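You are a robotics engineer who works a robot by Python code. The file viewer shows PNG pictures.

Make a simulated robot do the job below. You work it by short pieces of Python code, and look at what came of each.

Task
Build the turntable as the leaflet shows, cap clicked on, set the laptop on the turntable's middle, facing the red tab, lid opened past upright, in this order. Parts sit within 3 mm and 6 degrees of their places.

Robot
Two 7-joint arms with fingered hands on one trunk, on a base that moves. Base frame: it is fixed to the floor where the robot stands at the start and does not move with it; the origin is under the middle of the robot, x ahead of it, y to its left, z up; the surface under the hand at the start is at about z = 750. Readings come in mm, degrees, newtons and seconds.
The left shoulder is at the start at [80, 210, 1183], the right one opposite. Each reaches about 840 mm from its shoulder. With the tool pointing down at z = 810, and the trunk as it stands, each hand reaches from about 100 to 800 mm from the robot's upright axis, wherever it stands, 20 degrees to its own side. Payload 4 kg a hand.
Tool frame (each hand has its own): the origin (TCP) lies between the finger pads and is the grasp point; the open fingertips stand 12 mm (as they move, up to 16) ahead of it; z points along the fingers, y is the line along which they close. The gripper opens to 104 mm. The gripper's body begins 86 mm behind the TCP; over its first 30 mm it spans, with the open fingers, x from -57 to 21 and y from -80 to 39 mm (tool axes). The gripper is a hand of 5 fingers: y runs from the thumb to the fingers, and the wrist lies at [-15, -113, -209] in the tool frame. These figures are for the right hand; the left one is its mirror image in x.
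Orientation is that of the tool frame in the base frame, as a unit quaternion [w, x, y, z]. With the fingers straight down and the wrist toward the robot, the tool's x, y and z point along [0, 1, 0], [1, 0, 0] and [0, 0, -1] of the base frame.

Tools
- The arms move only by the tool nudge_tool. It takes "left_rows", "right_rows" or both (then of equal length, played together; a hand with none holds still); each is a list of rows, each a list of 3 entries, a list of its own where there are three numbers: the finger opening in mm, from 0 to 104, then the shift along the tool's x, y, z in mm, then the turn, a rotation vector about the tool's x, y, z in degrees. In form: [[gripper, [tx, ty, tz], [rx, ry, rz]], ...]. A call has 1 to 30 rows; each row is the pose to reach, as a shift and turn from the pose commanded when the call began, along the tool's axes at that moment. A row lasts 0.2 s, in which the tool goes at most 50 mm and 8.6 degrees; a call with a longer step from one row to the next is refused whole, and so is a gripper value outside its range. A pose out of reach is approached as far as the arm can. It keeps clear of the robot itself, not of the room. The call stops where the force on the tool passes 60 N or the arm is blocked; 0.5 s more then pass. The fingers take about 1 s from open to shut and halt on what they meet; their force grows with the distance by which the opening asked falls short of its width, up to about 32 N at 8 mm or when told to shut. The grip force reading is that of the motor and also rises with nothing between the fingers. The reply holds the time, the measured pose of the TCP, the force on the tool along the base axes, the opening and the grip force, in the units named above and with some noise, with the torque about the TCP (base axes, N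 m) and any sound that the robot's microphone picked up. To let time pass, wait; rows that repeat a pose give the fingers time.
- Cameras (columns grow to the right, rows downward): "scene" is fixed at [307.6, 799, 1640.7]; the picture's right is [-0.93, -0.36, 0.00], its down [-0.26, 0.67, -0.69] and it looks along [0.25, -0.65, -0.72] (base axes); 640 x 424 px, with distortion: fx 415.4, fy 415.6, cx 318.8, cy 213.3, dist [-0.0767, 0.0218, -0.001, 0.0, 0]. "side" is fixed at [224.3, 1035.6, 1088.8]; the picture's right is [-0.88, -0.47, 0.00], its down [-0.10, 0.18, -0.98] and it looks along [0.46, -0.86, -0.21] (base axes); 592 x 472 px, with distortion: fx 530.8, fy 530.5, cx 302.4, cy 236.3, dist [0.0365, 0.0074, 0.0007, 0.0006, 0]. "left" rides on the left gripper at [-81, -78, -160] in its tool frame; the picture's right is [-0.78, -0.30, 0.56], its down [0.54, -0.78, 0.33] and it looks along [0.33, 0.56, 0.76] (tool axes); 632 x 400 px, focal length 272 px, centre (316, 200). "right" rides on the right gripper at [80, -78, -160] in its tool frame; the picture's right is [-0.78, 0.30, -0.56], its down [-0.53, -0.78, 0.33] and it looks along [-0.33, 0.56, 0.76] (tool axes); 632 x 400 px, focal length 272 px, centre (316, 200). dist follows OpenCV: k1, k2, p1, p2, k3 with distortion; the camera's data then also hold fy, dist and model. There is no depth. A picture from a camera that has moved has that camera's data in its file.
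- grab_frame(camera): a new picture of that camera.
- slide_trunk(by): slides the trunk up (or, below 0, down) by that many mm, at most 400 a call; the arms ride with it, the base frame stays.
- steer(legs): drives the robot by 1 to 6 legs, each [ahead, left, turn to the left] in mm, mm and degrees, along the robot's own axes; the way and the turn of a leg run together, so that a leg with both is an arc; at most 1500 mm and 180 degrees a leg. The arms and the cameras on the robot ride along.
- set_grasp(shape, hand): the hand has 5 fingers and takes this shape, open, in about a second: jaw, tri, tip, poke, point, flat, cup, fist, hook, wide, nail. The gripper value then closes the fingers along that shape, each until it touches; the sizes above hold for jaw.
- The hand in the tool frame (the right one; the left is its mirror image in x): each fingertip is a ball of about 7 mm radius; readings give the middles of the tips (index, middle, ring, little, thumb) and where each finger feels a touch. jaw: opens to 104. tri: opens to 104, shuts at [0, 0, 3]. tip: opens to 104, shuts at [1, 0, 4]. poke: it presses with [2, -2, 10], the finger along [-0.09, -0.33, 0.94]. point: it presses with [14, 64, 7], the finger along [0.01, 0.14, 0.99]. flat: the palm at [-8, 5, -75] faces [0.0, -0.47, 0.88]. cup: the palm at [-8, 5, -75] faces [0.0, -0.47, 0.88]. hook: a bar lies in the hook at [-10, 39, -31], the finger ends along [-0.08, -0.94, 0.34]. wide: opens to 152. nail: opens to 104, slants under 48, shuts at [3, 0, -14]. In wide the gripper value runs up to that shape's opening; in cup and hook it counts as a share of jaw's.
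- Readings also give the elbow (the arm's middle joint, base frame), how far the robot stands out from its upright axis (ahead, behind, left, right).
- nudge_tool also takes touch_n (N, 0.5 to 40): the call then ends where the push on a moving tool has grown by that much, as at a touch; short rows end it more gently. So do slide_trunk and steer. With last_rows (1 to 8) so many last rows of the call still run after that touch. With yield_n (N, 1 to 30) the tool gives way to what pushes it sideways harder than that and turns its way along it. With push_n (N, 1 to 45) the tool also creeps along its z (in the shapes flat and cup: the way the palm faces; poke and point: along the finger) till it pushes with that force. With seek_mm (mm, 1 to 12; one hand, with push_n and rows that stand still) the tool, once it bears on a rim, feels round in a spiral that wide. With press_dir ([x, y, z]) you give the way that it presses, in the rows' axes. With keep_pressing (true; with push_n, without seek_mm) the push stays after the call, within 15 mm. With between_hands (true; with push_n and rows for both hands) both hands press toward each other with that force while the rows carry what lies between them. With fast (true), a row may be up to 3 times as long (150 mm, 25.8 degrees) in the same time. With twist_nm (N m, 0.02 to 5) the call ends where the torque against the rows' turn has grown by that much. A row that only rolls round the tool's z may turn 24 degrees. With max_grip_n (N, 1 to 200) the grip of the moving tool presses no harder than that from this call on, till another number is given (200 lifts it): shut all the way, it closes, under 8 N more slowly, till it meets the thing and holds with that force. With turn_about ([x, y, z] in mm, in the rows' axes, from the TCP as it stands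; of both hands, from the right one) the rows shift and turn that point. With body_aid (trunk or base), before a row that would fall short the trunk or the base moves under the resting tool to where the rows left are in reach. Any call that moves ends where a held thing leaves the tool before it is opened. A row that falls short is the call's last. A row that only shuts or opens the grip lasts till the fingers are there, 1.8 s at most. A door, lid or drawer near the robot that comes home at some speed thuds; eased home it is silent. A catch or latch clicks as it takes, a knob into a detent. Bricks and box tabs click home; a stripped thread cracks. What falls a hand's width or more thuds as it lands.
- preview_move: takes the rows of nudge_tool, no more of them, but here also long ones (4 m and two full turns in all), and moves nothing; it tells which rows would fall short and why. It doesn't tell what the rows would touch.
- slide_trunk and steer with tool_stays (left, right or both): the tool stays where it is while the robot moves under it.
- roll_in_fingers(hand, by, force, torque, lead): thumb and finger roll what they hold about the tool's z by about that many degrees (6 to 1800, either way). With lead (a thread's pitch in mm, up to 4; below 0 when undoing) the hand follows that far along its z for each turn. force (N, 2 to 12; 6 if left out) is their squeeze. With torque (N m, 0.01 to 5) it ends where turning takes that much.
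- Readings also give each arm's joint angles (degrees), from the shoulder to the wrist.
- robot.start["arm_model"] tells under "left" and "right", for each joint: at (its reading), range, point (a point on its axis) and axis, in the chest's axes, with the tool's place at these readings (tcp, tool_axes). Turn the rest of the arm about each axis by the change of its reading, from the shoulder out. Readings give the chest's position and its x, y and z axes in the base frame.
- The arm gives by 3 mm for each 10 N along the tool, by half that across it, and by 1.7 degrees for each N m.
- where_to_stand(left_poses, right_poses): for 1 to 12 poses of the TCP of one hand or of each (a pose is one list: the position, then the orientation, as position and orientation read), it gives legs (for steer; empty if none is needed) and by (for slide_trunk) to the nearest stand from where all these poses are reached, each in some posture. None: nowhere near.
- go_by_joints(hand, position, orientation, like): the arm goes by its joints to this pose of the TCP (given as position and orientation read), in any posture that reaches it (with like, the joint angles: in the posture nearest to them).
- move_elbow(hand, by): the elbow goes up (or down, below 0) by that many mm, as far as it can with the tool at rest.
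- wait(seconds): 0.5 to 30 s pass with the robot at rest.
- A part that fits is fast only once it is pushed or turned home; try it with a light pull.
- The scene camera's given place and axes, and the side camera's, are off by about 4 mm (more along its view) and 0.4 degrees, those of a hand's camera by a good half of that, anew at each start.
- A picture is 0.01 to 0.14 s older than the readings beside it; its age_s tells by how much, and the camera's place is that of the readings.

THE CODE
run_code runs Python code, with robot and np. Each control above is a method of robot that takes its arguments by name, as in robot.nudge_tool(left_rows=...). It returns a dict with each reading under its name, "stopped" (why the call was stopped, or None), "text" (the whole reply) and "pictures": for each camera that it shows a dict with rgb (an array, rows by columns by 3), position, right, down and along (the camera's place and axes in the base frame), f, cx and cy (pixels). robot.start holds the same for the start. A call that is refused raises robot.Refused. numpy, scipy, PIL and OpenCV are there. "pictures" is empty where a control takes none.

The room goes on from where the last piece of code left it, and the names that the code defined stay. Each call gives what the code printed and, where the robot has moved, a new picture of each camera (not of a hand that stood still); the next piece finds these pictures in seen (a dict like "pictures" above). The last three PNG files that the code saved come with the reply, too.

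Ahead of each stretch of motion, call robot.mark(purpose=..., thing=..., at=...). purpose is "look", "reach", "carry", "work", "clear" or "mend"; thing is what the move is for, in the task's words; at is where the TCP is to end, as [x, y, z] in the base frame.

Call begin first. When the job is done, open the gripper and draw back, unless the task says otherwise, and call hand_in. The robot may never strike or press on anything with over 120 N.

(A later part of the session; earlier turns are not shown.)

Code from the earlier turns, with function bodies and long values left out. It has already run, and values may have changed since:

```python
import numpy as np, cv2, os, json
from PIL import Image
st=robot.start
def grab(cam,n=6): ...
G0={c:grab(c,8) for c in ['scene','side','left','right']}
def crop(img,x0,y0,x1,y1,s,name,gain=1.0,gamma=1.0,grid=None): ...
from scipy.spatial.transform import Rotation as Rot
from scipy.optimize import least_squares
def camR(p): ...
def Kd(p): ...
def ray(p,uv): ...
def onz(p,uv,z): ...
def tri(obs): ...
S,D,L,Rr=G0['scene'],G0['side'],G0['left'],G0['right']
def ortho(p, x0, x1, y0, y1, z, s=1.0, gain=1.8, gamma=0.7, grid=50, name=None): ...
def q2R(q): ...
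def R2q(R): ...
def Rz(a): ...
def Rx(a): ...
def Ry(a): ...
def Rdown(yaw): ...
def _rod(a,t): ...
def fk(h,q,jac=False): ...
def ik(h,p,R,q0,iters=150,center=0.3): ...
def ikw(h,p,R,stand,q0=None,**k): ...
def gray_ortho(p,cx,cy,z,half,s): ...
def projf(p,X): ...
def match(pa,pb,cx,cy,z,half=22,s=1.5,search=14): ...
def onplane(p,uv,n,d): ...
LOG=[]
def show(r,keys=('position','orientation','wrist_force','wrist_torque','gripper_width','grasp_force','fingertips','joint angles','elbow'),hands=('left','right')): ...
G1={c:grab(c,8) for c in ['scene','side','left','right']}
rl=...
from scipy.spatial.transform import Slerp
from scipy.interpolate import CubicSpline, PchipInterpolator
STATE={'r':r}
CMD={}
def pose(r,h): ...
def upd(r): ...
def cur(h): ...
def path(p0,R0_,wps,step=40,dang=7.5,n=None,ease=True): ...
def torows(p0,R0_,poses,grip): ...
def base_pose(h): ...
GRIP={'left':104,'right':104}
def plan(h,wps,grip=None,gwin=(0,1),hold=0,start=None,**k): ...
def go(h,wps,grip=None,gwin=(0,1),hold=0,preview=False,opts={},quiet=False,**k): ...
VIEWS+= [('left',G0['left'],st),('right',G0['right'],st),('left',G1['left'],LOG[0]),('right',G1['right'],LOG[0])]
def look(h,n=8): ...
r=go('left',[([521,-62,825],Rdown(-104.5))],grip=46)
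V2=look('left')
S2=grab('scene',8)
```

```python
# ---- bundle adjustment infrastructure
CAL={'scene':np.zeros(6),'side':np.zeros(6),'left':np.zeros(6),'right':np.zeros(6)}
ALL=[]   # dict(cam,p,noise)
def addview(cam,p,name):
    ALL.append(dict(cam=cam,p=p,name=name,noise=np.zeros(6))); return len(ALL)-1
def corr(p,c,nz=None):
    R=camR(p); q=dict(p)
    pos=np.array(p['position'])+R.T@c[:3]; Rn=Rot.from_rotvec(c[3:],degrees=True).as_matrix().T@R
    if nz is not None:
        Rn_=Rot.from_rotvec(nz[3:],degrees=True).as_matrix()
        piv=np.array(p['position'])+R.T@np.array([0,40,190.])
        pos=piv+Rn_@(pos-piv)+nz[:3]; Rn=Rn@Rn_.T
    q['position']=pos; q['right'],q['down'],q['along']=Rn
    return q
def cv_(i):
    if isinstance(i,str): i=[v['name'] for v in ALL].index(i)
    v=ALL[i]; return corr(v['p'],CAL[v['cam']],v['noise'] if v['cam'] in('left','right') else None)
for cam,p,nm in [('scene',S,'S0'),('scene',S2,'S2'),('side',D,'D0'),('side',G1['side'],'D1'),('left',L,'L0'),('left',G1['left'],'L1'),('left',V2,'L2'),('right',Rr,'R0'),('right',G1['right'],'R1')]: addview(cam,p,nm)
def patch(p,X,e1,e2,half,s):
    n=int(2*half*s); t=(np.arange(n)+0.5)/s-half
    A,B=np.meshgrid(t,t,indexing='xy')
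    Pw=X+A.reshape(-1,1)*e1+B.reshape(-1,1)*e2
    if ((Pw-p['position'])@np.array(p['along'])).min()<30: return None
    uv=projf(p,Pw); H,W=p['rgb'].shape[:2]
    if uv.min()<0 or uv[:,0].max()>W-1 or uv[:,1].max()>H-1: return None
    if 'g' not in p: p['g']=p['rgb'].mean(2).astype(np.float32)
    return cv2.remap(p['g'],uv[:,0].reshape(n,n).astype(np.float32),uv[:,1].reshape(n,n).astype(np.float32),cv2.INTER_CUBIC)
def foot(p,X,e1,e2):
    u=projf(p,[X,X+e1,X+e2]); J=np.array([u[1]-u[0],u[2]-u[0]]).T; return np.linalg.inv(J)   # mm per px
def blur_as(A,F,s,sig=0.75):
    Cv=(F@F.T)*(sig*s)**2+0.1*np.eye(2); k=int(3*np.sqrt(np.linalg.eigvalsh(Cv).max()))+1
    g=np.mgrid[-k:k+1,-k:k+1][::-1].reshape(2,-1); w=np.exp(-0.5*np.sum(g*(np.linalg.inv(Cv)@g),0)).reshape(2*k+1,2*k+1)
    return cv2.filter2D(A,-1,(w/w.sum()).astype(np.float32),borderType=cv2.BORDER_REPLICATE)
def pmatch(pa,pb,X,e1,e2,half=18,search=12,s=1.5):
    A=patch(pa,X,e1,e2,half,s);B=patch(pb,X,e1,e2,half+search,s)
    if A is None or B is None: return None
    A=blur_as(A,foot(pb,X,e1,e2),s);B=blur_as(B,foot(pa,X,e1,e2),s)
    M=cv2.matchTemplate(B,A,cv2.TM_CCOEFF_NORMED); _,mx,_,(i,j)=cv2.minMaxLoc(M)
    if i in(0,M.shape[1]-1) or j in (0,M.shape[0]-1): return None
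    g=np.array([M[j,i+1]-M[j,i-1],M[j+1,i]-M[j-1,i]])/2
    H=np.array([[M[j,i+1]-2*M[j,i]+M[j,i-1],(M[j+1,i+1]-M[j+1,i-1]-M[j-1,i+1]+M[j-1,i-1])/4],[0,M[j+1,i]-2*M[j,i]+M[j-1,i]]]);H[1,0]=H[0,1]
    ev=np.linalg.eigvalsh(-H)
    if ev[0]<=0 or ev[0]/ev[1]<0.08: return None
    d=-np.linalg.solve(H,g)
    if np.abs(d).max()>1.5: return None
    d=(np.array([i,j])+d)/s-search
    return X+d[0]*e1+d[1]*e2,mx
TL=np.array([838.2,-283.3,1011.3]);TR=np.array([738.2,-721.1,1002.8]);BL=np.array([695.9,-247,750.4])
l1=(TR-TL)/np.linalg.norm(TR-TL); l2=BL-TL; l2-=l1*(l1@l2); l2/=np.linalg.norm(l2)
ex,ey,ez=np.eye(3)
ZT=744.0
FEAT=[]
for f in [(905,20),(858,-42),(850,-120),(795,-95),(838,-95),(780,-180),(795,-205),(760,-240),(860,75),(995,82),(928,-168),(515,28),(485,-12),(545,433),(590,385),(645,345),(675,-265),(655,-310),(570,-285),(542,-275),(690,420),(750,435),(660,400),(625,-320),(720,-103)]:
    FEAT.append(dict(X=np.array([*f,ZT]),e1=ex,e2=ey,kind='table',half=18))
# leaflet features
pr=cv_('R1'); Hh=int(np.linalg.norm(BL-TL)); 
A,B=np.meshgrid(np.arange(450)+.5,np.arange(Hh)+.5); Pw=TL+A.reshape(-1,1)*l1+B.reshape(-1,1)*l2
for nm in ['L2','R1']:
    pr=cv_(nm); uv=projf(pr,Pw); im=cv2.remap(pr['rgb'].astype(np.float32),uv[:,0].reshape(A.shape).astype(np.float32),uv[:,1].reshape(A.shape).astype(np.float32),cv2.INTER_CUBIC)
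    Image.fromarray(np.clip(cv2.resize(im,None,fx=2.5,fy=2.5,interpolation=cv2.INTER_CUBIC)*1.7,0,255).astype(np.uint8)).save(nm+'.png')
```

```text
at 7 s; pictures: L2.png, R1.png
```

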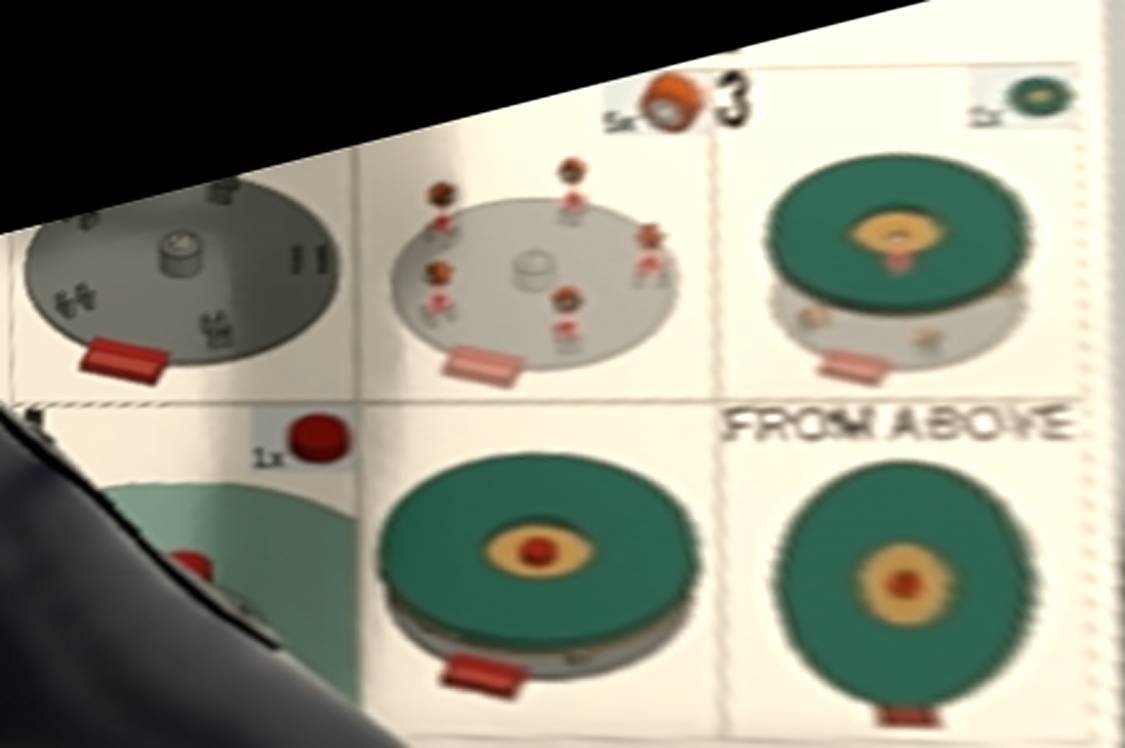

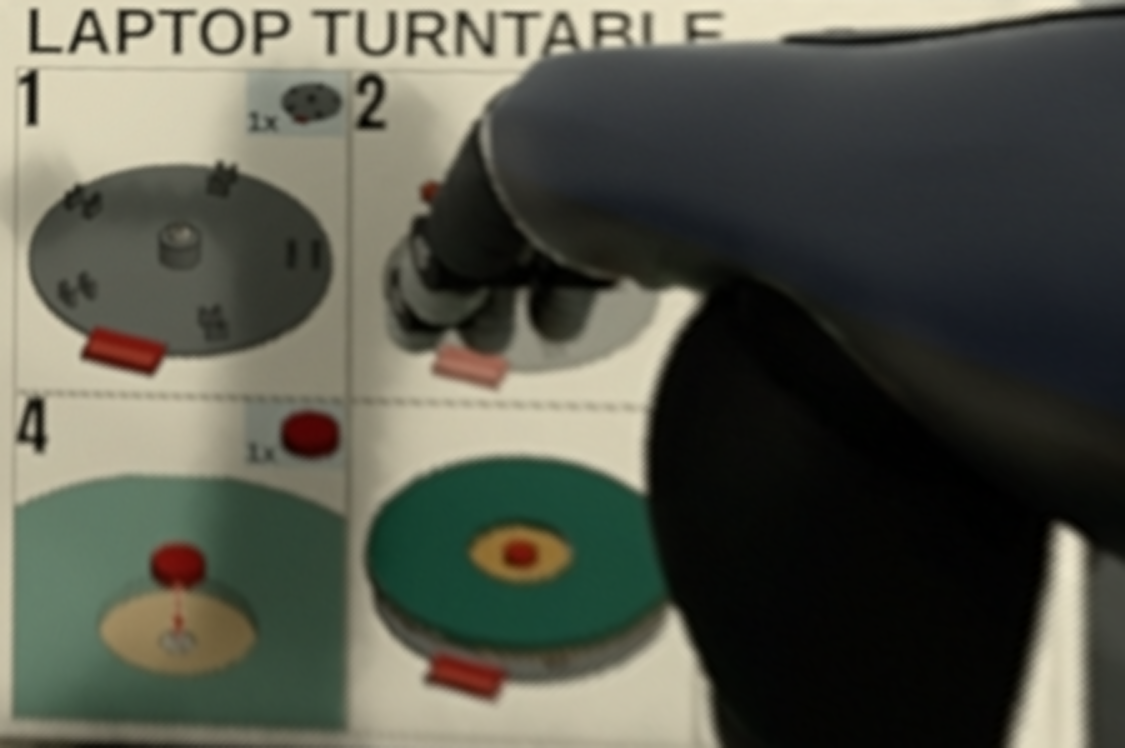

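```python
for a,b in [(125,355),(305,435),(480,370),(525,553),(470,678),(178,565),(310,100),(670,100),(897,240),(850,368),(905,585),(908,715),(30,100),(30,425),(180,245),(175,635),(370,100)]:
    FEAT.append(dict(X=TL+l1*a/2.5+l2*b/2.5,e1=l1,e2=l2,kind='free',half=20))
FEAT.append(dict(X=np.array([575,-47,750.]),e1=ex,e2=ey,kind='free',half=12,name='trayc1'))
FEAT.append(dict(X=np.array([400,-1,750.]),e1=ex,e2=ey,kind='free',half=12,name='trayc2'))
FEAT.append(dict(X=np.array([491,-168,760.]),e1=ex,e2=ey,kind='free',half=22,name='cap'))
FEAT.append(dict(X=np.array([437,224,755.]),e1=ex,e2=ey,kind='free',half=14,name='front'))
def collect(search=12,thr=0.93,verbose=False):
    OBS=[]
    vs=[cv_(i) for i in range(len(ALL))]
    for v,a in zip(vs,ALL):
        if 'g' not in a['p']: a['p']['g']=a['p']['rgb'].mean(2).astype(np.float32)
        v['g']=a['p']['g']
    for k,f in enumerate(FEAT):
        best=[]
        cand=[]
        for i,v in enumerate(vs):
            if patch(v,f['X'],f['e1'],f['e2'],f['half'],0.3) is None: continue
            cand.append((np.linalg.svd(foot(v,f['X'],f['e1'],f['e2']))[1][0],i))
        cand.sort()
        for _,i in cand[:4]:
            o=[(i,projf(vs[i],f['X'])[0])]
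            for _,j in cand:
                if j==i: continue
                m=pmatch(vs[i],vs[j],f['X'],f['e1'],f['e2'],f['half'],search)
                if m is not None and m[1]>thr: o.append((j,projf(vs[j],m[0])[0]))
            if len(o)>len(best): best=o
        if len({ALL[i]['cam'] if ALL[i]['cam'] in('scene','side') else i for i,_ in best})>=2:
            OBS+=[(k,i,uv) for i,uv in best]
            if verbose: print(k,f['X'].round(),[ALL[i]['name'] for i,_ in best])
    return OBS
from scipy.sparse import lil_matrix
EXTRA=[]  # (cam, tool point, uv, sigma px, reading, picture)
def solveBA(OBS,sig=0.3):
    global ZT
    ks=sorted({k for k,_,_ in OBS}); hv=[i for i,v in enumerate(ALL) if v['cam'] in('left','right')]
    cams=['scene','side','left','right']
    x0=np.r_[np.concatenate([CAL[c] for c in cams]),np.concatenate([ALL[i]['noise'] for i in hv]),ZT,np.concatenate([FEAT[k]['X'] for k in ks])]
    pri={'scene':[2.5,2.5,4,.3,.3,.3],'side':[2.5,2.5,4,.3,.3,.3],'left':[1.6,1.6,2.5,.2,.2,.2],'right':[1.6,1.6,2.5,.2,.2,.2]}
    byv={}
    for k,i,uv in OBS: byv.setdefault(i,[]).append((ks.index(k),uv))
    byv={i:(np.array([a for a,_ in o]),np.array([b for _,b in o])) for i,o in byv.items()}
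    tab=np.array([FEAT[k]['kind']=='table' for k in ks])
    def unpack(x):
        for j,c in enumerate(cams): CAL[c]=x[6*j:6*j+6].copy()
        for j,i in enumerate(hv): ALL[i]['noise']=x[24+6*j:30+6*j].copy()
        o=24+6*len(hv); return x[o],x[o+1:].reshape(-1,3)
    def res(x):
        zt,X=unpack(x); out=[]
        for i,(idx,uv) in byv.items():
            e=(projf(cv_(i),X[idx])-uv)/sig; n=np.linalg.norm(e,axis=1,keepdims=True)
            out.append((e/np.sqrt(np.sqrt(1+(n/1.5)**4))*1).ravel() if False else (e*np.sqrt(np.log1p((n/1.5)**2)+1e-12)*1.5/(n+1e-9)).ravel())
        for c in cams: out.append(CAL[c]/pri[c])
        for i in hv: out.append(ALL[i]['noise']/[.5,.5,.5,.08,.08,.08])
        out.append((X[tab,2]-zt)/0.2)
        for c,p,Xw,uv,sg in EXTRA: out.append((projf(corr(p,CAL[c]),Xw)[0]-uv)/sg)
        return np.concatenate(out)
    sol=least_squares(res,x0,method='trf',x_scale='jac',max_nfev=40)
    ZT,X=unpack(sol.x)
    for k,x in zip(ks,X): FEAT[k]['X']=x.copy()
    cov=np.linalg.inv(sol.jac.T@sol.jac); sd=np.sqrt(np.diag(cov))
    for j,c in enumerate(cams): print(c,CAL[c],'+-',sd[6*j:6*j+6])
    print('ZT',round(ZT,2),'+-',sd[24+6*len(hv)].round(2))
    for i,(idx,uv) in byv.items():
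        e=np.linalg.norm(projf(cv_(i),X[idx])-uv,axis=1); print(ALL[i]['name'],len(idx),'med',np.median(e).round(2),'max',e.max().round(1),ALL[i]['noise'])
import time; t0=time.time()
OBS=collect(14,0.92,True); print(time.time()-t0)
solveBA(OBS,0.5); print(time.time()-t0)
```

```text
0 [905.  20. 744.] ['L1', 'R0', 'L0', 'S0', 'S2', 'D0', 'D1']
1 [858. -42. 744.] ['R1', 'L1', 'R0', 'L0', 'S0', 'S2', 'D0', 'D1']
2 [ 850. -120.  744.] ['R1', 'L1', 'L0', 'R0', 'S0', 'S2', 'D0', 'D1']
3 [795. -95. 744.] ['L1', 'R1', 'L0', 'R0', 'S0', 'S2', 'D0', 'D1']
4 [838. -95. 744.] ['L1', 'R1', 'L0', 'R0', 'S0', 'S2', 'D0', 'D1']
5 [ 780. -180.  744.] ['R1', 'L1', 'L0', 'R0', 'S0', 'S2', 'D0', 'D1']
6 [ 795. -205.  744.] ['L0', 'L1', 'R1', 'R0', 'S0', 'S2', 'D0', 'D1']
7 [ 760. -240.  744.] ['L1', 'R1', 'R0', 'S0', 'S2']
8 [860.  75. 744.] ['L0', 'R0', 'S0', 'S2']
9 [995.  82. 744.] ['L0', 'S0', 'S2']
10 [ 928. -168.  744.] ['R1', 'L1', 'R0', 'S0', 'S2']
11 [515.  28. 744.] ['L2', 'L0', 'S0', 'S2', 'D0', 'D1']
12 [485. -12. 744.] ['L2', 'L0', 'S0', 'S2']
13 [545. 433. 744.] ['S0', 'S2', 'L0', 'D0', 'D1']
14 [590. 385. 744.] ['S0', 'S2', 'D0', 'D1']
15 [645. 345. 744.] ['S0', 'S2', 'D0', 'D1']
16 [ 675. -265.  744.] ['L1', 'R1', 'R0', 'D0', 'D1']
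17 [ 655. -310.  744.] ['R1', 'R0', 'D0', 'D1']
18 [ 570. -285.  744.] ['R1', 'R0']
19 [ 542. -275.  744.] ['R1', 'R0']
22 [660. 400. 744.] ['S0', 'S2', 'D0', 'D1']
23 [ 625. -320.  744.] ['R1', 'R0', 'D0', 'D1']
24 [ 720. -103.  744.] ['L0', 'L1', 'L2', 'R0', 'S0', 'S2', 'D0']
25 [ 760. -314.  887.] ['S0', 'R1', 'L2', 'R0', 'S2', 'D0', 'D1']
26 [ 728. -380.  857.] ['L2', 'R1', 'D0', 'D1', 'S0', 'S2']
27 [ 725. -452.  879.] ['S0', 'L2', 'S2', 'D0', 'D1']
28 [ 687. -460.  815.] ['L2', 'R1', 'D0', 'S0', 'S2']
29 [ 668. -433.  771.] ['L2', 'R1', 'D0', 'S0', 'S2']
30 [ 715. -324.  813.] ['R1', 'D1', 'S2']
31 [ 792. -399.  974.] ['R0', 'R1', 'S0', 'S2']
32 [ 760. -540.  971.] ['S0', 'S2', 'D1']
33 [ 713. -621.  921.] ['L2', 'S0', 'D0']
34 [ 693. -596.  877.] ['S0', 'L2', 'S2', 'D0']
35 [ 647. -607.  801.] ['L2', 'D0', 'S2']
36 [ 622. -601.  755.] ['L2', 'R0', 'D0', 'S0', 'S2']
37 [ 817. -290.  976.] ['S0', 'R0', 'S2']
38 [ 755. -274.  863.] ['L1', 'D1', 'S2']
39 [ 776. -341.  925.] ['S0', 'D0']
40 [ 702. -320.  789.] ['D0', 'R0', 'S0']
42 [575. -47. 750.] ['L0', 'L1', 'R0', 'S2']
43 [400.  -1. 750.] ['L0', 'L2', 'S0', 'D0', 'D1']
45 [437. 224. 755.] ['L0', 'S0', 'S2', 'D0', 'D1']
15.021466493606567
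scene [-0.68  0.19  0.75 -0.17 -0.17  0.07] +- [1.88 2.   2.34 0.09 0.09 0.1 ]
side [ 0.98  0.03  1.93  0.19 -0.16 -0.09] +- [1.63 1.6  2.42 0.06 0.08 0.1 ]
left [ 0.36 -1.62  0.8  -0.01 -0.26 -0.03] +- [0.93 0.78 1.14 0.1  0.1  0.09]
right [ 0.22  2.09 -2.24 -0.13 -0.04 -0.1 ] +- [1.16 1.06 1.34 0.12 0.13 0.1 ]
ZT 746.56 +- 1.62
L1 13 med 0.17 max 0.4 [ 0.01 -0.15 -0.12 -0.01  0.    0.01]
R0 22 med 0.18 max 1.9 [-0.25  0.11 -0.04  0.02  0.02  0.  ]
L0 16 med 0.14 max 1.5 [ 0.25  0.11  0.04  0.04 -0.02  0.01]
S0 33 med 0.11 max 1.5 [0. 0. 0. 0. 0. 0.]
S2 33 med 0.12 max 1.1 [0. 0. 0. 0. 0. 0.]
D0 29 med 0.11 max 1.6 [0. 0. 0. 0. 0. 0.]
D1 23 med 0.13 max 1.6 [0. 0. 0. 0. 0. 0.]
R1 19 med 0.17 max 5.9 [-0.   -0.21  0.05 -0.03 -0.    0.01]
L2 13 med 0.11 max 0.2 [-0.02  0.18  0.08  0.01 -0.01  0.01]
40.21518301963806
at 7 s; pictures: none, as the robot has not moved
```

```python
for f in FEAT:
    if f['kind']=='table': f['X'][2]=ZT
OBS=collect(4,0.94); solveBA(OBS,0.25)
for f in FEAT:
    if 'name' in f: print(f['name'],f['X'])
def overlay(p,x0,y0,x1,y1,s,name,curves=[],pts=[],gain=1.8,gamma=0.8,grid=10):
    c=crop(p['rgb'],x0,y0,x1,y1,s,'_t.png',gain,gamma,grid); os.remove('_t.png')
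    f=lambda X:(projf(p,X)-[x0,y0]+0.5)*s-0.5
    for cu in curves:
        col=(0,255,255)
        if isinstance(cu,tuple): cu,col=cu
        cv2.polylines(c,[np.round(f(cu)*16).astype(np.int32)],False,col,1,cv2.LINE_AA,4)
    for X in pts:
        u=f(X)[0]; cv2.circle(c,(int(round(u[0])),int(round(u[1]))),2,(0,255,0),-1)
    if name: Image.fromarray(c).save(name)
    return c
def circ(c,ax,r,n=48):
    ax=np.array(ax,float);ax/=np.linalg.norm(ax); a=np.cross(ax,[0.3,0.5,0.81]);a/=np.linalg.norm(a);b=np.cross(ax,a)
    t=np.linspace(0,2*np.pi,n+1); return np.array(c)+r*(np.outer(np.cos(t),a)+np.outer(np.sin(t),b))
def tipcurves(p,r,h,idx=(0,4),rad=7):
    P_,R_=pose(r,h); out=[]
    for i in idx:
        X=P_+R_@np.array(r[h+'_fingertips'][i]); out.append((circ(X,X-p['position'],rad),(0,255,0)))
    return out
def dirv(a): return np.array([np.cos(np.radians(a)),np.sin(np.radians(a)),0])
def hull_sdf(p,X,uv):
    h=cv2.convexHull(projf(p,X).astype(np.float32)).reshape(-1,2).astype(float)
    a=h;b=np.roll(h,-1,0);t=b-a;L_=np.linalg.norm(t,axis=1);k=L_>1e-6;a=a[k];t=t[k]/L_[k,None];n=np.c_[t[:,1],-t[:,0]]
    if ((h.mean(0)-a)*n).sum(1).mean()>0: n=-n
    return (uv@n.T-(a*n).sum(1)).max(1)
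from skimage import measure
```

```text
scene [-0.28  0.23  0.49 -0.18 -0.19  0.07] +- [1.55 1.72 2.1  0.07 0.07 0.08]
side [ 1.05  0.76  2.79  0.22 -0.15 -0.09] +- [1.47 1.39 2.09 0.04 0.08 0.07]
left [ 0.43 -1.87  0.75 -0.03 -0.26 -0.  ] +- [0.83 0.66 1.05 0.08 0.08 0.08]
right [ 0.22  1.93 -2.84 -0.15 -0.01 -0.14] +- [1.07 0.9  1.2  0.1  0.11 0.09]
ZT 746.45 +- 1.49
L1 13 med 0.11 max 0.2 [ 0.04 -0.06 -0.14 -0.01  0.01 -0.01]
R0 19 med 0.14 max 1.0 [-0.23  0.28 -0.05  0.02  0.03 -0.01]
L0 16 med 0.12 max 1.6 [ 0.27 -0.01  0.11  0.05 -0.02  0.02]
S0 29 med 0.1 max 0.6 [0. 0. 0. 0. 0. 0.]
S2 31 med 0.12 max 1.1 [0. 0. 0. 0. 0. 0.]
D0 26 med 0.12 max 1.3 [0. 0. 0. 0. 0. 0.]
D1 20 med 0.1 max 0.4 [0. 0. 0. 0. 0. 0.]
R1 17 med 0.12 max 1.4 [-0.06 -0.35  0.09 -0.03 -0.01  0.02]
L2 11 med 0.08 max 0.2 [-0.01  0.19  0.04  0.   -0.    0.02]
trayc1 [576.75 -45.52 752.05]
trayc2 [403.27   0.   753.45]
cap [ 491. -168.  760.]
front [439.5  224.25 756.28]
Traceback (most recent call last):
  File "code17", line 32, in <module>
    from skimage import measure
ModuleNotFoundError: No module named 'skimage'
at 7 s; pictures: none, as the robot has not moved
```

```python
def blob_contour(p,uv,fn,rad=28,up=6,lo=None):
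    H,W=p['rgb'].shape[:2]
    x0=max(0,int(uv[0]-rad));y0=max(0,int(uv[1]-rad));x1=min(W,int(uv[0]+rad));y1=min(H,int(uv[1]+rad))
    m=fn(p['rgb'][y0:y1,x0:x1].astype(np.float32)); m=cv2.resize(m,None,fx=up,fy=up,interpolation=cv2.INTER_CUBIC)
    cs,_=cv2.findContours((m>0).astype(np.uint8),cv2.RETR_EXTERNAL,cv2.CHAIN_APPROX_NONE)
    cs=[(c.reshape(-1,2)+0.5)/up-0.5+[x0,y0] for c in cs if len(c)>8*up]
    if not cs: return None
    c=min(cs,key=lambda c:np.linalg.norm(c.mean(0)-uv))
    k=(c[:,0]>1)&(c[:,0]<W-2)&(c[:,1]>1)&(c[:,1]<H-2)
    return c[k][::3]
orange=lambda a:(a[...,0]-1.8*a[...,1])
RP={'A':[521,-62,767],'B':[508,-114,767],'C':[433,-39,767],'D':[420,-91,767],'E':[406,-144,767]}
def cyl(c,yaw,r,w,tilt=0):
    ax=dirv(yaw)*np.cos(np.radians(tilt))+ez*np.sin(np.radians(tilt)); return [circ(c+ax*w/2,ax,r),circ(c-ax*w/2,ax,r)]
vis={'A':['L0','L1','L2','R0','S0','D1'],'B':['L2','R0','D1'],'C':['L0','L2','S0','D1'],'D':['L2','R0','S0','D1'],'E':['L2','R0','S0','D1']}
CON={(k,n):blob_contour(cv_(n),projf(cv_(n),RP[k])[0],orange,rad=28 if n[0] in'LR' else 8) for k in RP for n in vis[k] if n[0] in 'LR'}
vv={n:cv_(n) for n in ['L0','L1','L2','R0']}
def res(x):
    out=[]
    for (k,n),c in CON.items():
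        i='ABCDE'.index(k)
        e=hull_sdf(vv[n],np.vstack(cyl(np.r_[x[4+2*i:6+2*i],x[0]],x[1],x[2],x[3])),c)
        out.append(np.where(e<0,-0.4*np.sqrt(np.log1p((e/0.4)**2)),e)*(1 if n=='L2' else 0.5))
    return np.concatenate(out)
sol=least_squares(res,np.r_[767,-14.5,13,15,np.array([RP[k][:2] for k in 'ABCDE']).ravel()],diff_step=1e-4,x_scale=1.0)
x=sol.x; print(x[:4],x[4:].reshape(-1,2))
cur_=[]
for i in range(5): cur_+=cyl(np.r_[x[4+2*i:6+2*i],x[0]],x[1],x[2],x[3])
overlay(vv['L2'],290,95,500,325,5,'a.png',cur_+tipcurves(vv['L2'],STATE['r'],'left'))
overlay(vv['L0'],520,160,632,300,6,'b.png',cur_)
overlay(vv['L0'],270,160,390,370,5,'c.png',tipcurves(vv['L0'],st,'left',range(5)))
```

```text
[782.97 -13.66  29.76  26.2 ] [[ 525.68  -55.36]
 [ 506.78 -105.82]
 [ 431.26  -45.09]
 [ 420.21  -97.06]
 [ 406.87 -147.94]]
at 7 s; pictures: a.png, b.png, c.png
```

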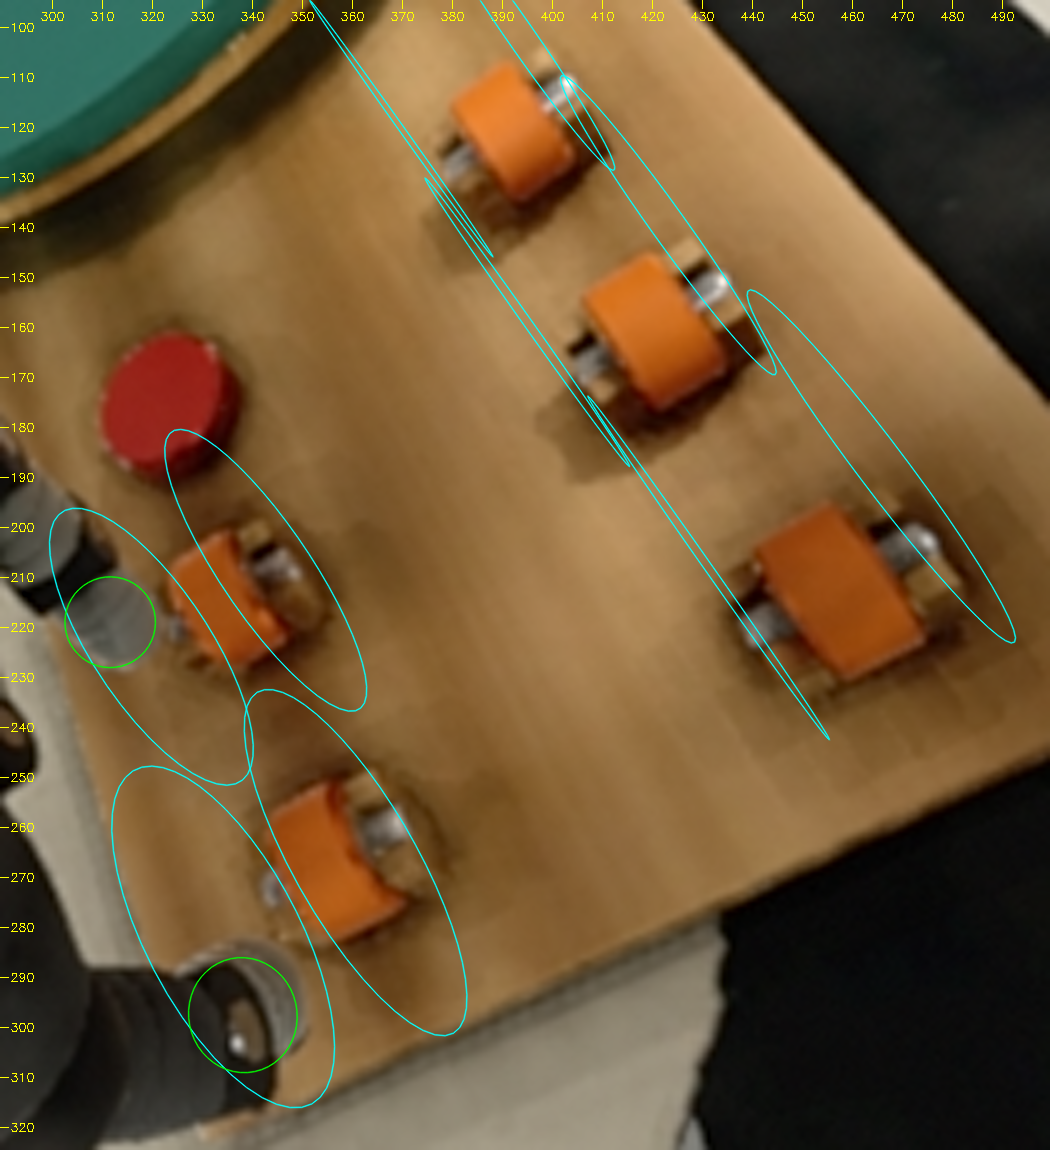

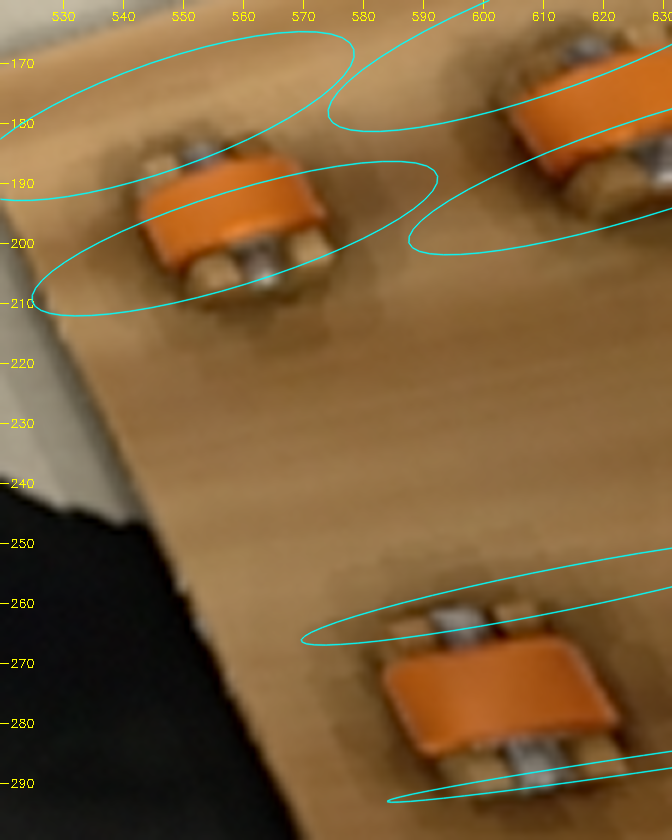

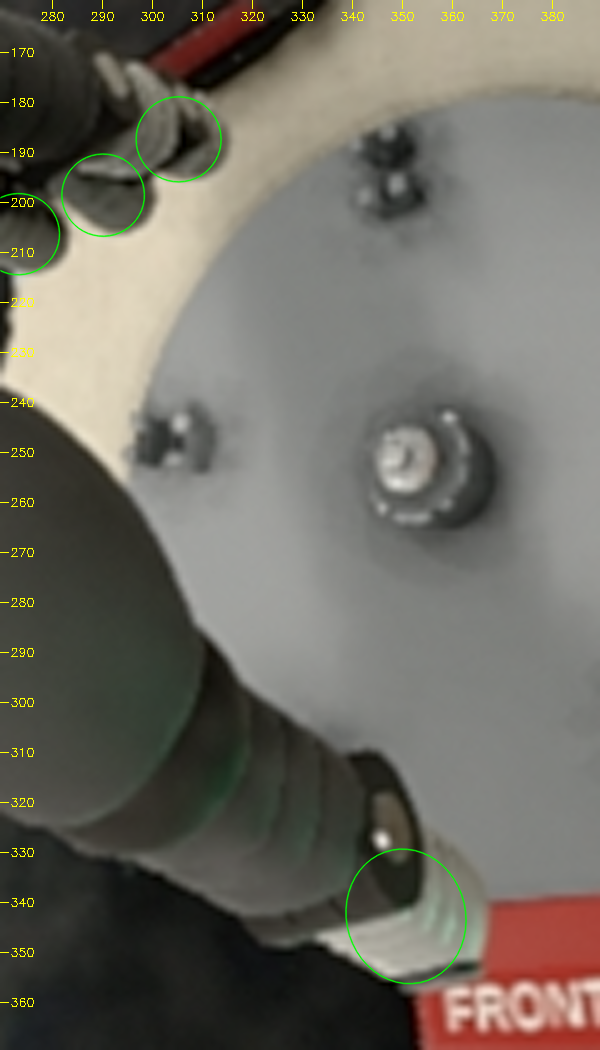

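```python
def roller_contour(p,X,frac=0.5,rad=None):
    uv=projf(p,X)[0]; sc=p['f']/((np.array(X)-p['position'])@p['along'])
    rad=rad or int(20*sc*1.3+5)
    u,v=int(round(uv[0])),int(round(uv[1])); a=p['rgb'][max(0,v-2):v+3,max(0,u-2):u+3].reshape(-1,3)
    f=lambda a:a[...,0]-1.35*a[...,1]
    top=np.median(f(a))
    return blob_contour(p,uv,lambda a:f(a)-frac*top-3,rad)
CON={(k,n):roller_contour(vv[n],RP[k]) for k in RP for n in vis[k] if n[0] in 'LR'}
sol=least_squares(res,np.r_[767,-14.5,13,15,np.array([RP[k][:2] for k in 'ABCDE']).ravel()],diff_step=1e-4,x_scale=1.0)
x=sol.x; print(x[:4],x[4:].reshape(-1,2))
cur_=[]
for i in range(5): cur_+=cyl(np.r_[x[4+2*i:6+2*i],x[0]],x[1],x[2],x[3])
overlay(vv['L2'],290,95,500,325,5,'a.png',cur_)
overlay(vv['L0'],520,160,632,300,6,'b.png',cur_)
overlay(vv['R0'],0,180,160,360,5,'c.png',cur_)
```

```text
[768.69 -15.04  11.78  14.52] [[ 519.67  -59.9 ]
 [ 508.   -113.17]
 [ 434.09  -37.  ]
 [ 419.54  -89.84]
 [ 405.25 -142.65]]
at 7 s; pictures: a.png, b.png, c.png
```

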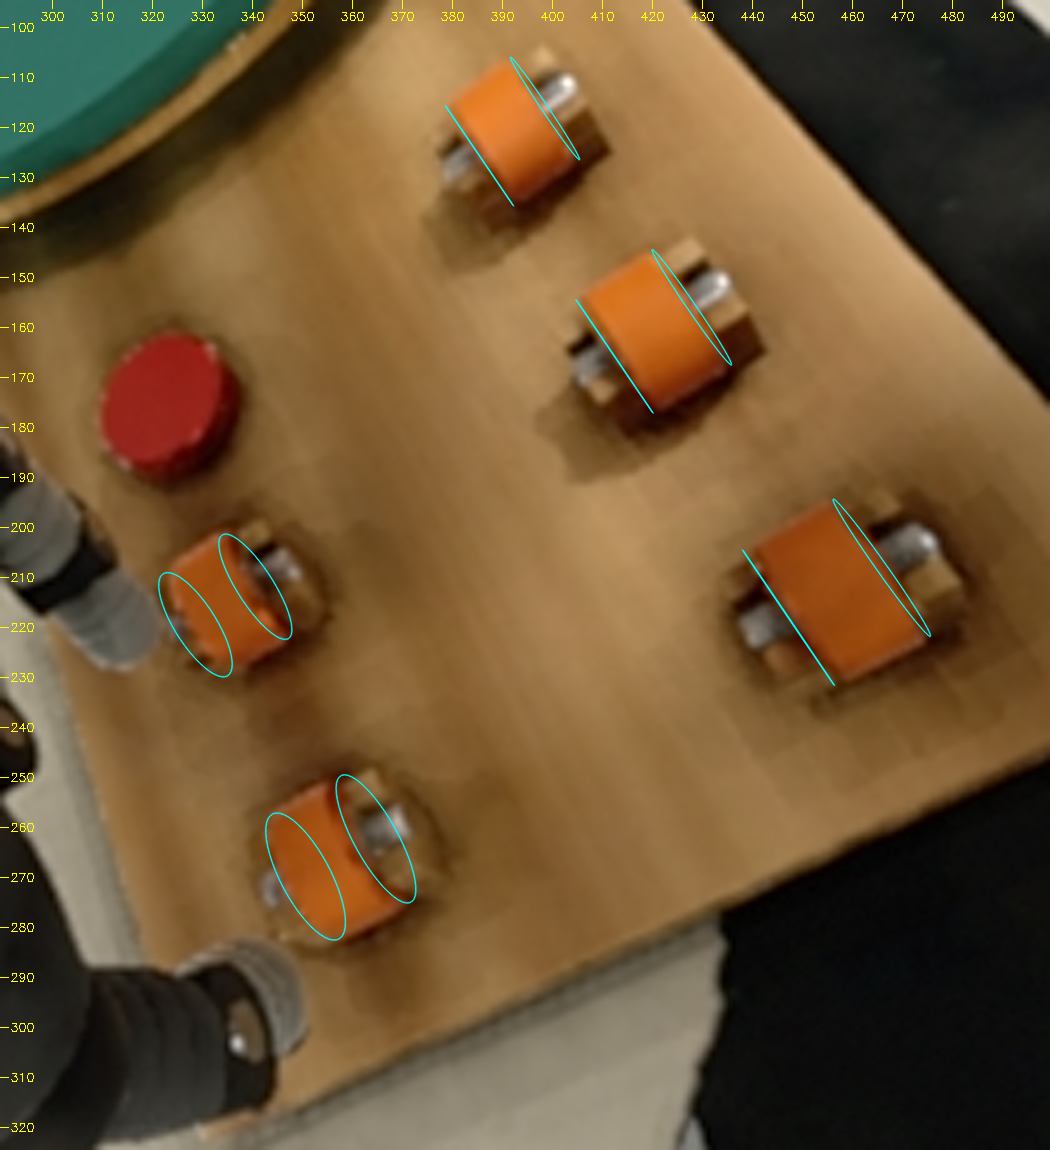

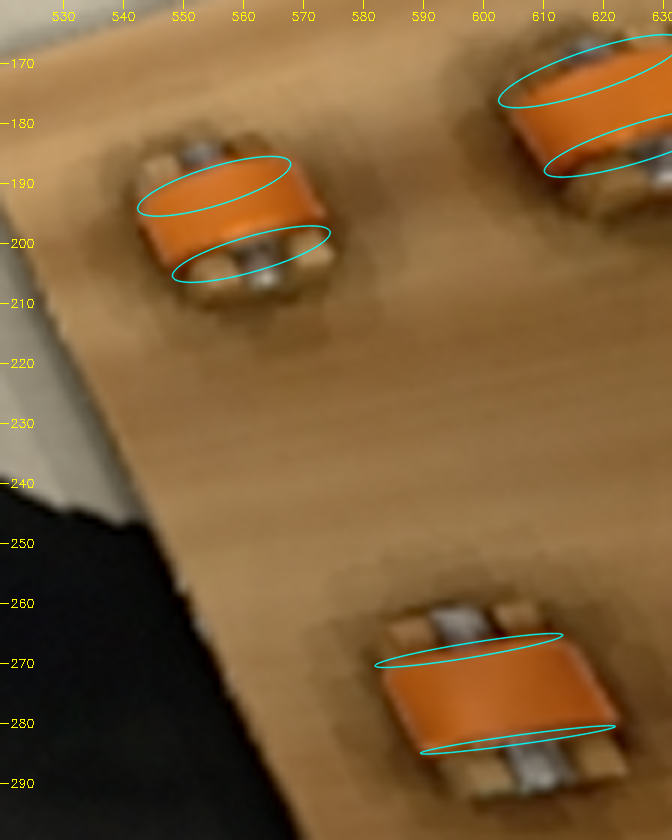

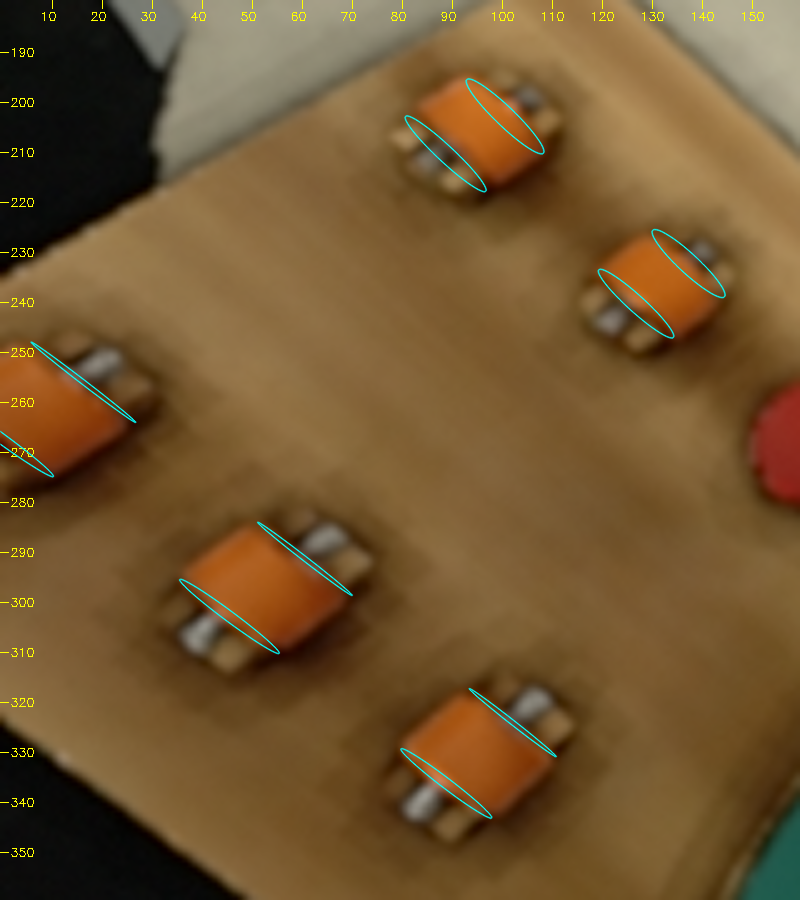

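```python
RP={'A':np.array([520.3,-60.2,768.7]),'B':np.array([507,-113.3,768.7]),'C':np.array([434.1,-37,768.7]),'D':np.array([419.5,-89.8,768.7]),'E':np.array([405.3,-142.7,768.7])}
CMD.clear()
robot.mark(purpose='reach',thing='first roller',at=[520,-60,771])
r=go('left',[(RP['A']+[0,0,2.5],Rdown(-105.1))],grip=38,step=15)
V3=look('left'); addview('left',V3,'L3')
v=cv_('L3')
overlay(v,270,190,390,320,8,'a.png',cyl(RP['A'],-15.1,11.75,14)+cyl(RP['B'],-15.1,11.75,14)+tipcurves(v,r,'left'))
```

```text
t 8.4 stopped None base [167.5, -1.9, -14.0] chest [171.1, -2.5, 1182.8]
  left {'position': [520.3, -61.4, 769.7], 'orientation': [-0.001, 0.991, -0.132, 0.0], 'wrist_force': [-1.2, -0.5, 0.6], 'wrist_torque': [0.03, 0.03, 0.03], 'gripper_width': 39.5, 'grasp_force': 0.0, 'fingertips': [[0.9, 26.1, 4.3], [8.1, -4.0, -47.5], [25.9, -6.5, -54.8], [36.4, -7.7, -60.4], [-0.1, -26.8, 3.7]], 'joint angles': [-4.0, 7.0, -10.4, 98.6, 37.1, -94.3, -70.0], 'elbow': [315.4, 182.8, 881.2]}
  ["left joints allow a turn about the tool's z of: [160.0, -140.0]"]
  rows 5 err [ 0.  -1.2 -1.5] [ 0.11 -0.02 -0.07]
at 8 s; pictures: scene, left, side, a.png
```

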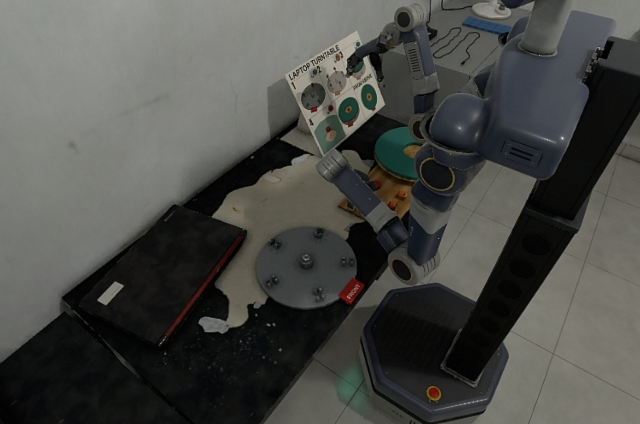

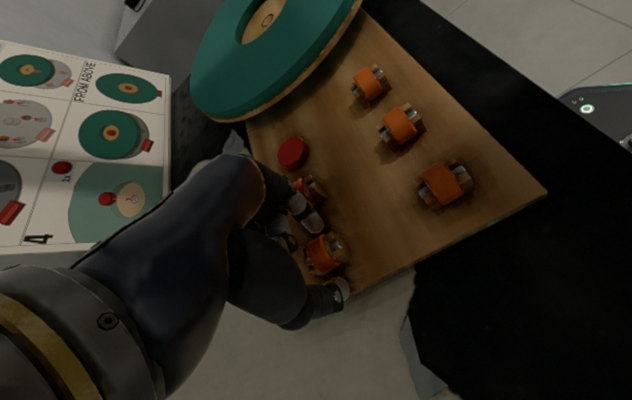

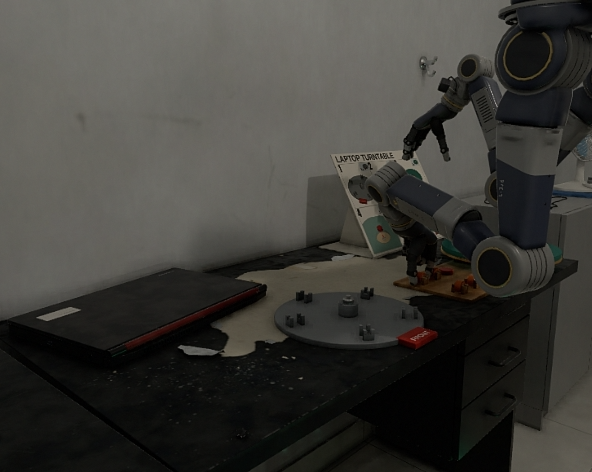

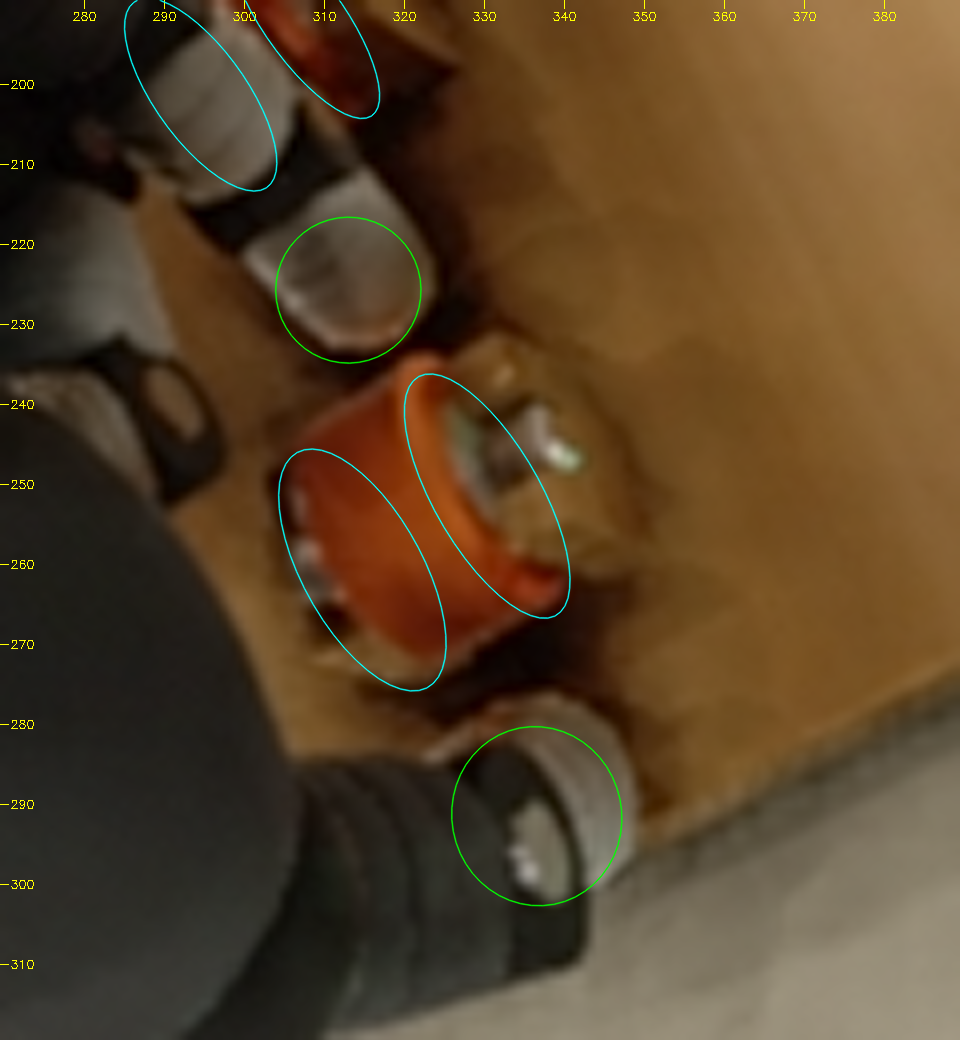

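```python
import inspect
NS=[.9,.9,.9,.08,.08,.08]
def solveBA(OBS,sig=0.3,verbose=True):
    global ZT
    ks=sorted({k for k,_,_ in OBS}); hv=[i for i,v in enumerate(ALL) if v['cam'] in('left','right')]
    cams=['scene','side','left','right']
    x0=np.r_[np.concatenate([CAL[c] for c in cams]),np.concatenate([ALL[i]['noise'] for i in hv]),ZT,np.concatenate([FEAT[k]['X'] for k in ks])]
    pri={'scene':[2.5,2.5,4,.3,.3,.3],'side':[2.5,2.5,4,.3,.3,.3],'left':[1.6,1.6,2.5,.2,.2,.2],'right':[1.6,1.6,2.5,.2,.2,.2]}
    byv={}
    for k,i,uv in OBS: byv.setdefault(i,[]).append((ks.index(k),uv))
    byv={i:(np.array([a for a,_ in o]),np.array([b for _,b in o])) for i,o in byv.items()}
    tab=np.array([FEAT[k]['kind']=='table' for k in ks])
    o=24+6*len(hv)
    def unpack(x):
        for j,c in enumerate(cams): CAL[c]=x[6*j:6*j+6].copy()
        for j,i in enumerate(hv): ALL[i]['noise']=x[24+6*j:30+6*j].copy()
        return x[o],x[o+1:].reshape(-1,3)
    def res(x):
        zt,X=unpack(x); out=[]
        for i,(idx,uv) in byv.items():
            e=(projf(cv_(i),X[idx])-uv)/sig; n=np.linalg.norm(e,axis=1,keepdims=True)
            out.append((e*np.sqrt(np.log1p((n/1.5)**2)+1e-12)*1.5/(n+1e-9)).ravel())
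        for c in cams: out.append(CAL[c]/pri[c])
        for i in hv: out.append(ALL[i]['noise']/NS)
        out.append((X[tab,2]-zt)/0.2)
        for c,p,Xw,uv,sg in EXTRA: out.append((projf(corr(p,CAL[c]),Xw)[0]-uv)/sg)
        return np.concatenate(out)
    # sparsity
    rows=[]
    for i,(idx,uv) in byv.items():
        c=cams.index(ALL[i]['cam']); base=list(range(6*c,6*c+6))+(list(range(24+6*hv.index(i),30+6*hv.index(i))) if i in hv else [])
        for k in idx: rows+= [base+list(range(o+1+3*k,o+4+3*k))]*2
    rows+=[[j] for j in range(o)]
    rows+=[[o,o+3+3*k] for k in np.where(tab)[0]]
    for c,*_ in EXTRA: rows+=[list(range(6*cams.index(c),6*cams.index(c)+6))]*2
    Sp=lil_matrix((len(rows),len(x0)),dtype=int)
    for a,rr in enumerate(rows): Sp[a,rr]=1
    from scipy.optimize._numdiff import approx_derivative, group_columns
    Sp=Sp.tocsr(); gr=group_columns(Sp)
    jac=lambda x:approx_derivative(res,x,method='2-point',abs_step=1e-4,sparsity=(Sp,gr)).toarray()
    sol=least_squares(res,x0,jac=jac,method='trf',x_scale='jac',max_nfev=40)
    ZT,X=unpack(sol.x)
    for k,x in zip(ks,X): FEAT[k]['X']=x.copy()
    sd=np.sqrt(np.diag(np.linalg.inv(sol.jac.T@sol.jac)))
    for j,c in enumerate(cams): print(c,CAL[c],'+-',sd[6*j:6*j+6])
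    print('ZT',round(ZT,2),'+-',sd[o].round(2))
    if verbose:
      for i,(idx,uv) in byv.items():
        e=np.linalg.norm(projf(cv_(i),X[idx])-uv,axis=1); print(ALL[i]['name'],len(idx),'med',np.median(e).round(2),'max',e.max().round(1),ALL[i]['noise'])
for k in 'CDE': FEAT.append(dict(X=RP[k]+[0,0,4],e1=ex,e2=ey,kind='free',half=14,name='tmp'+k))
FEAT=FEAT[:-3]
for f in [(512,50),(497,0),(521,15)]: FEAT.append(dict(X=np.array([*f,ZT]),e1=ex,e2=ey,kind='table',half=10))
t0=time.time();OBS=collect(5,0.94); solveBA(OBS,0.25); print(time.time()-t0)
print([(k,FEAT[k]['X'].round()) for k,i,_ in OBS if ALL[i]['name']=='L3'])
```

```text
scene [-0.35  1.06  0.8  -0.12 -0.17  0.11] +- [1.54 1.69 2.26 0.07 0.07 0.08]
side [ 0.7   0.38  3.43  0.23 -0.11 -0.07] +- [1.53 1.39 2.26 0.04 0.08 0.06]
left [ 0.22 -1.5  -0.1  -0.03 -0.24  0.01] +- [0.87 0.73 1.1  0.08 0.07 0.08]
right [ 0.3   2.79 -3.23 -0.04  0.04 -0.15] +- [1.15 0.97 1.29 0.09 0.11 0.09]
ZT 747.29 +- 1.51
L1 13 med 0.11 max 0.2 [ 0.12 -0.46 -0.01 -0.02  0.    0.04]
R0 20 med 0.17 max 1.0 [-0.73  0.12 -0.32 -0.01 -0.01  0.01]
L0 17 med 0.11 max 1.5 [ 0.81  0.22  0.24  0.05 -0.02 -0.02]
S0 29 med 0.12 max 1.4 [0. 0. 0. 0. 0. 0.]
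S2 32 med 0.13 max 1.1 [0. 0. 0. 0. 0. 0.]
D0 26 med 0.16 max 2.5 [0. 0. 0. 0. 0. 0.]
D1 23 med 0.13 max 2.5 [0. 0. 0. 0. 0. 0.]
R1 19 med 0.09 max 1.4 [-0.28 -0.47  0.4  -0.   -0.    0.02]
L2 16 med 0.09 max 0.3 [-0.67 -0.39 -0.09 -0.03 -0.03  0.02]
L3 16 med 0.06 max 0.4 [ 0.75  1.08 -0.02  0.04  0.01 -0.02]
19.054105520248413
[(12, array([485., -11., 747.])), (23, array([ 619., -321.,  747.])), (26, array([ 725., -378.,  861.])), (27, array([ 724., -432.,  883.])), (28, array([ 682., -451.,  821.])), (29, array([ 664., -425.,  778.])), (30, array([ 711., -325.,  813.])), (33, array([ 705., -603.,  926.])), (34, array([ 689., -569.,  885.])), (35, array([ 640., -581.,  810.])), (36, array([ 615., -579.,  768.])), (40, array([ 704., -312.,  795.])), (43, array([404.,   2., 754.])), (44, array([ 491., -169.,  760.])), (47, array([498.,   2., 747.])), (48, array([522.,  17., 747.]))]
at 8 s; pictures: none, as the robot has not moved
```

```python
def tool_of(i,r,h='left'):
    if isinstance(i,str): i=[v['name'] for v in ALL].index(i)
    a=ALL[i]; p0=a['p']; p1=corr(p0,np.zeros(6),a['noise'])
    dR=camR(p1).T@camR(p0); P_,R_=pose(r,h)
    return p1['position']+dR@(P_-p0['position']),dR@R_
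vis={'A':['L0','L1','L2','L3','R0'],'B':['L2','R0'],'C':['L0','L2','L3'],'D':['L2','L3','R0'],'E':['L2','L3','R0']}
vv={n:cv_(n) for n in ['L0','L1','L2','L3','R0']}
CON={(k,n):roller_contour(vv[n],RP[k]) for k in RP for n in vis[k]}
def res(x):
    out=[]
    for (k,n),c in CON.items():
        i='ABCDE'.index(k)
        e=hull_sdf(vv[n],np.vstack(cyl(np.r_[x[4+2*i:6+2*i],x[0]],x[1],x[2],x[3])),c)
        out.append(np.where(e<0,-0.3*np.sqrt(np.log1p((e/0.3)**2)),e)*(1 if n in('L2','L3') else 0.5))
    return np.concatenate(out)
sol=least_squares(res,np.r_[769,-15,11.8,14.4,np.array([RP[k][:2] for k in 'ABCDE']).ravel()],diff_step=1e-4,x_scale=1.0)
x=sol.x; print(x[:4],x[4:].reshape(-1,2))
cur_=[]
for i in range(5): cur_+=cyl(np.r_[x[4+2*i:6+2*i],x[0]],x[1],x[2],x[3])
Pt,Rt=tool_of('L3',STATE['r']); print(Pt,'roller in tool',Rt.T@(np.r_[x[4:6],x[0]]-Pt))
overlay(vv['L3'],280,55,490,320,4,'a.png',cur_)
```

```text
[768.01 -14.95  11.78  15.19] [[ 519.03  -60.14]
 [ 508.05 -113.95]
 [ 433.77  -37.18]
 [ 418.98  -90.51]
 [ 404.64 -143.47]]
[521.05 -60.31 769.68] roller in tool [-1.99  0.37  1.67]
at 8 s; pictures: a.png
```

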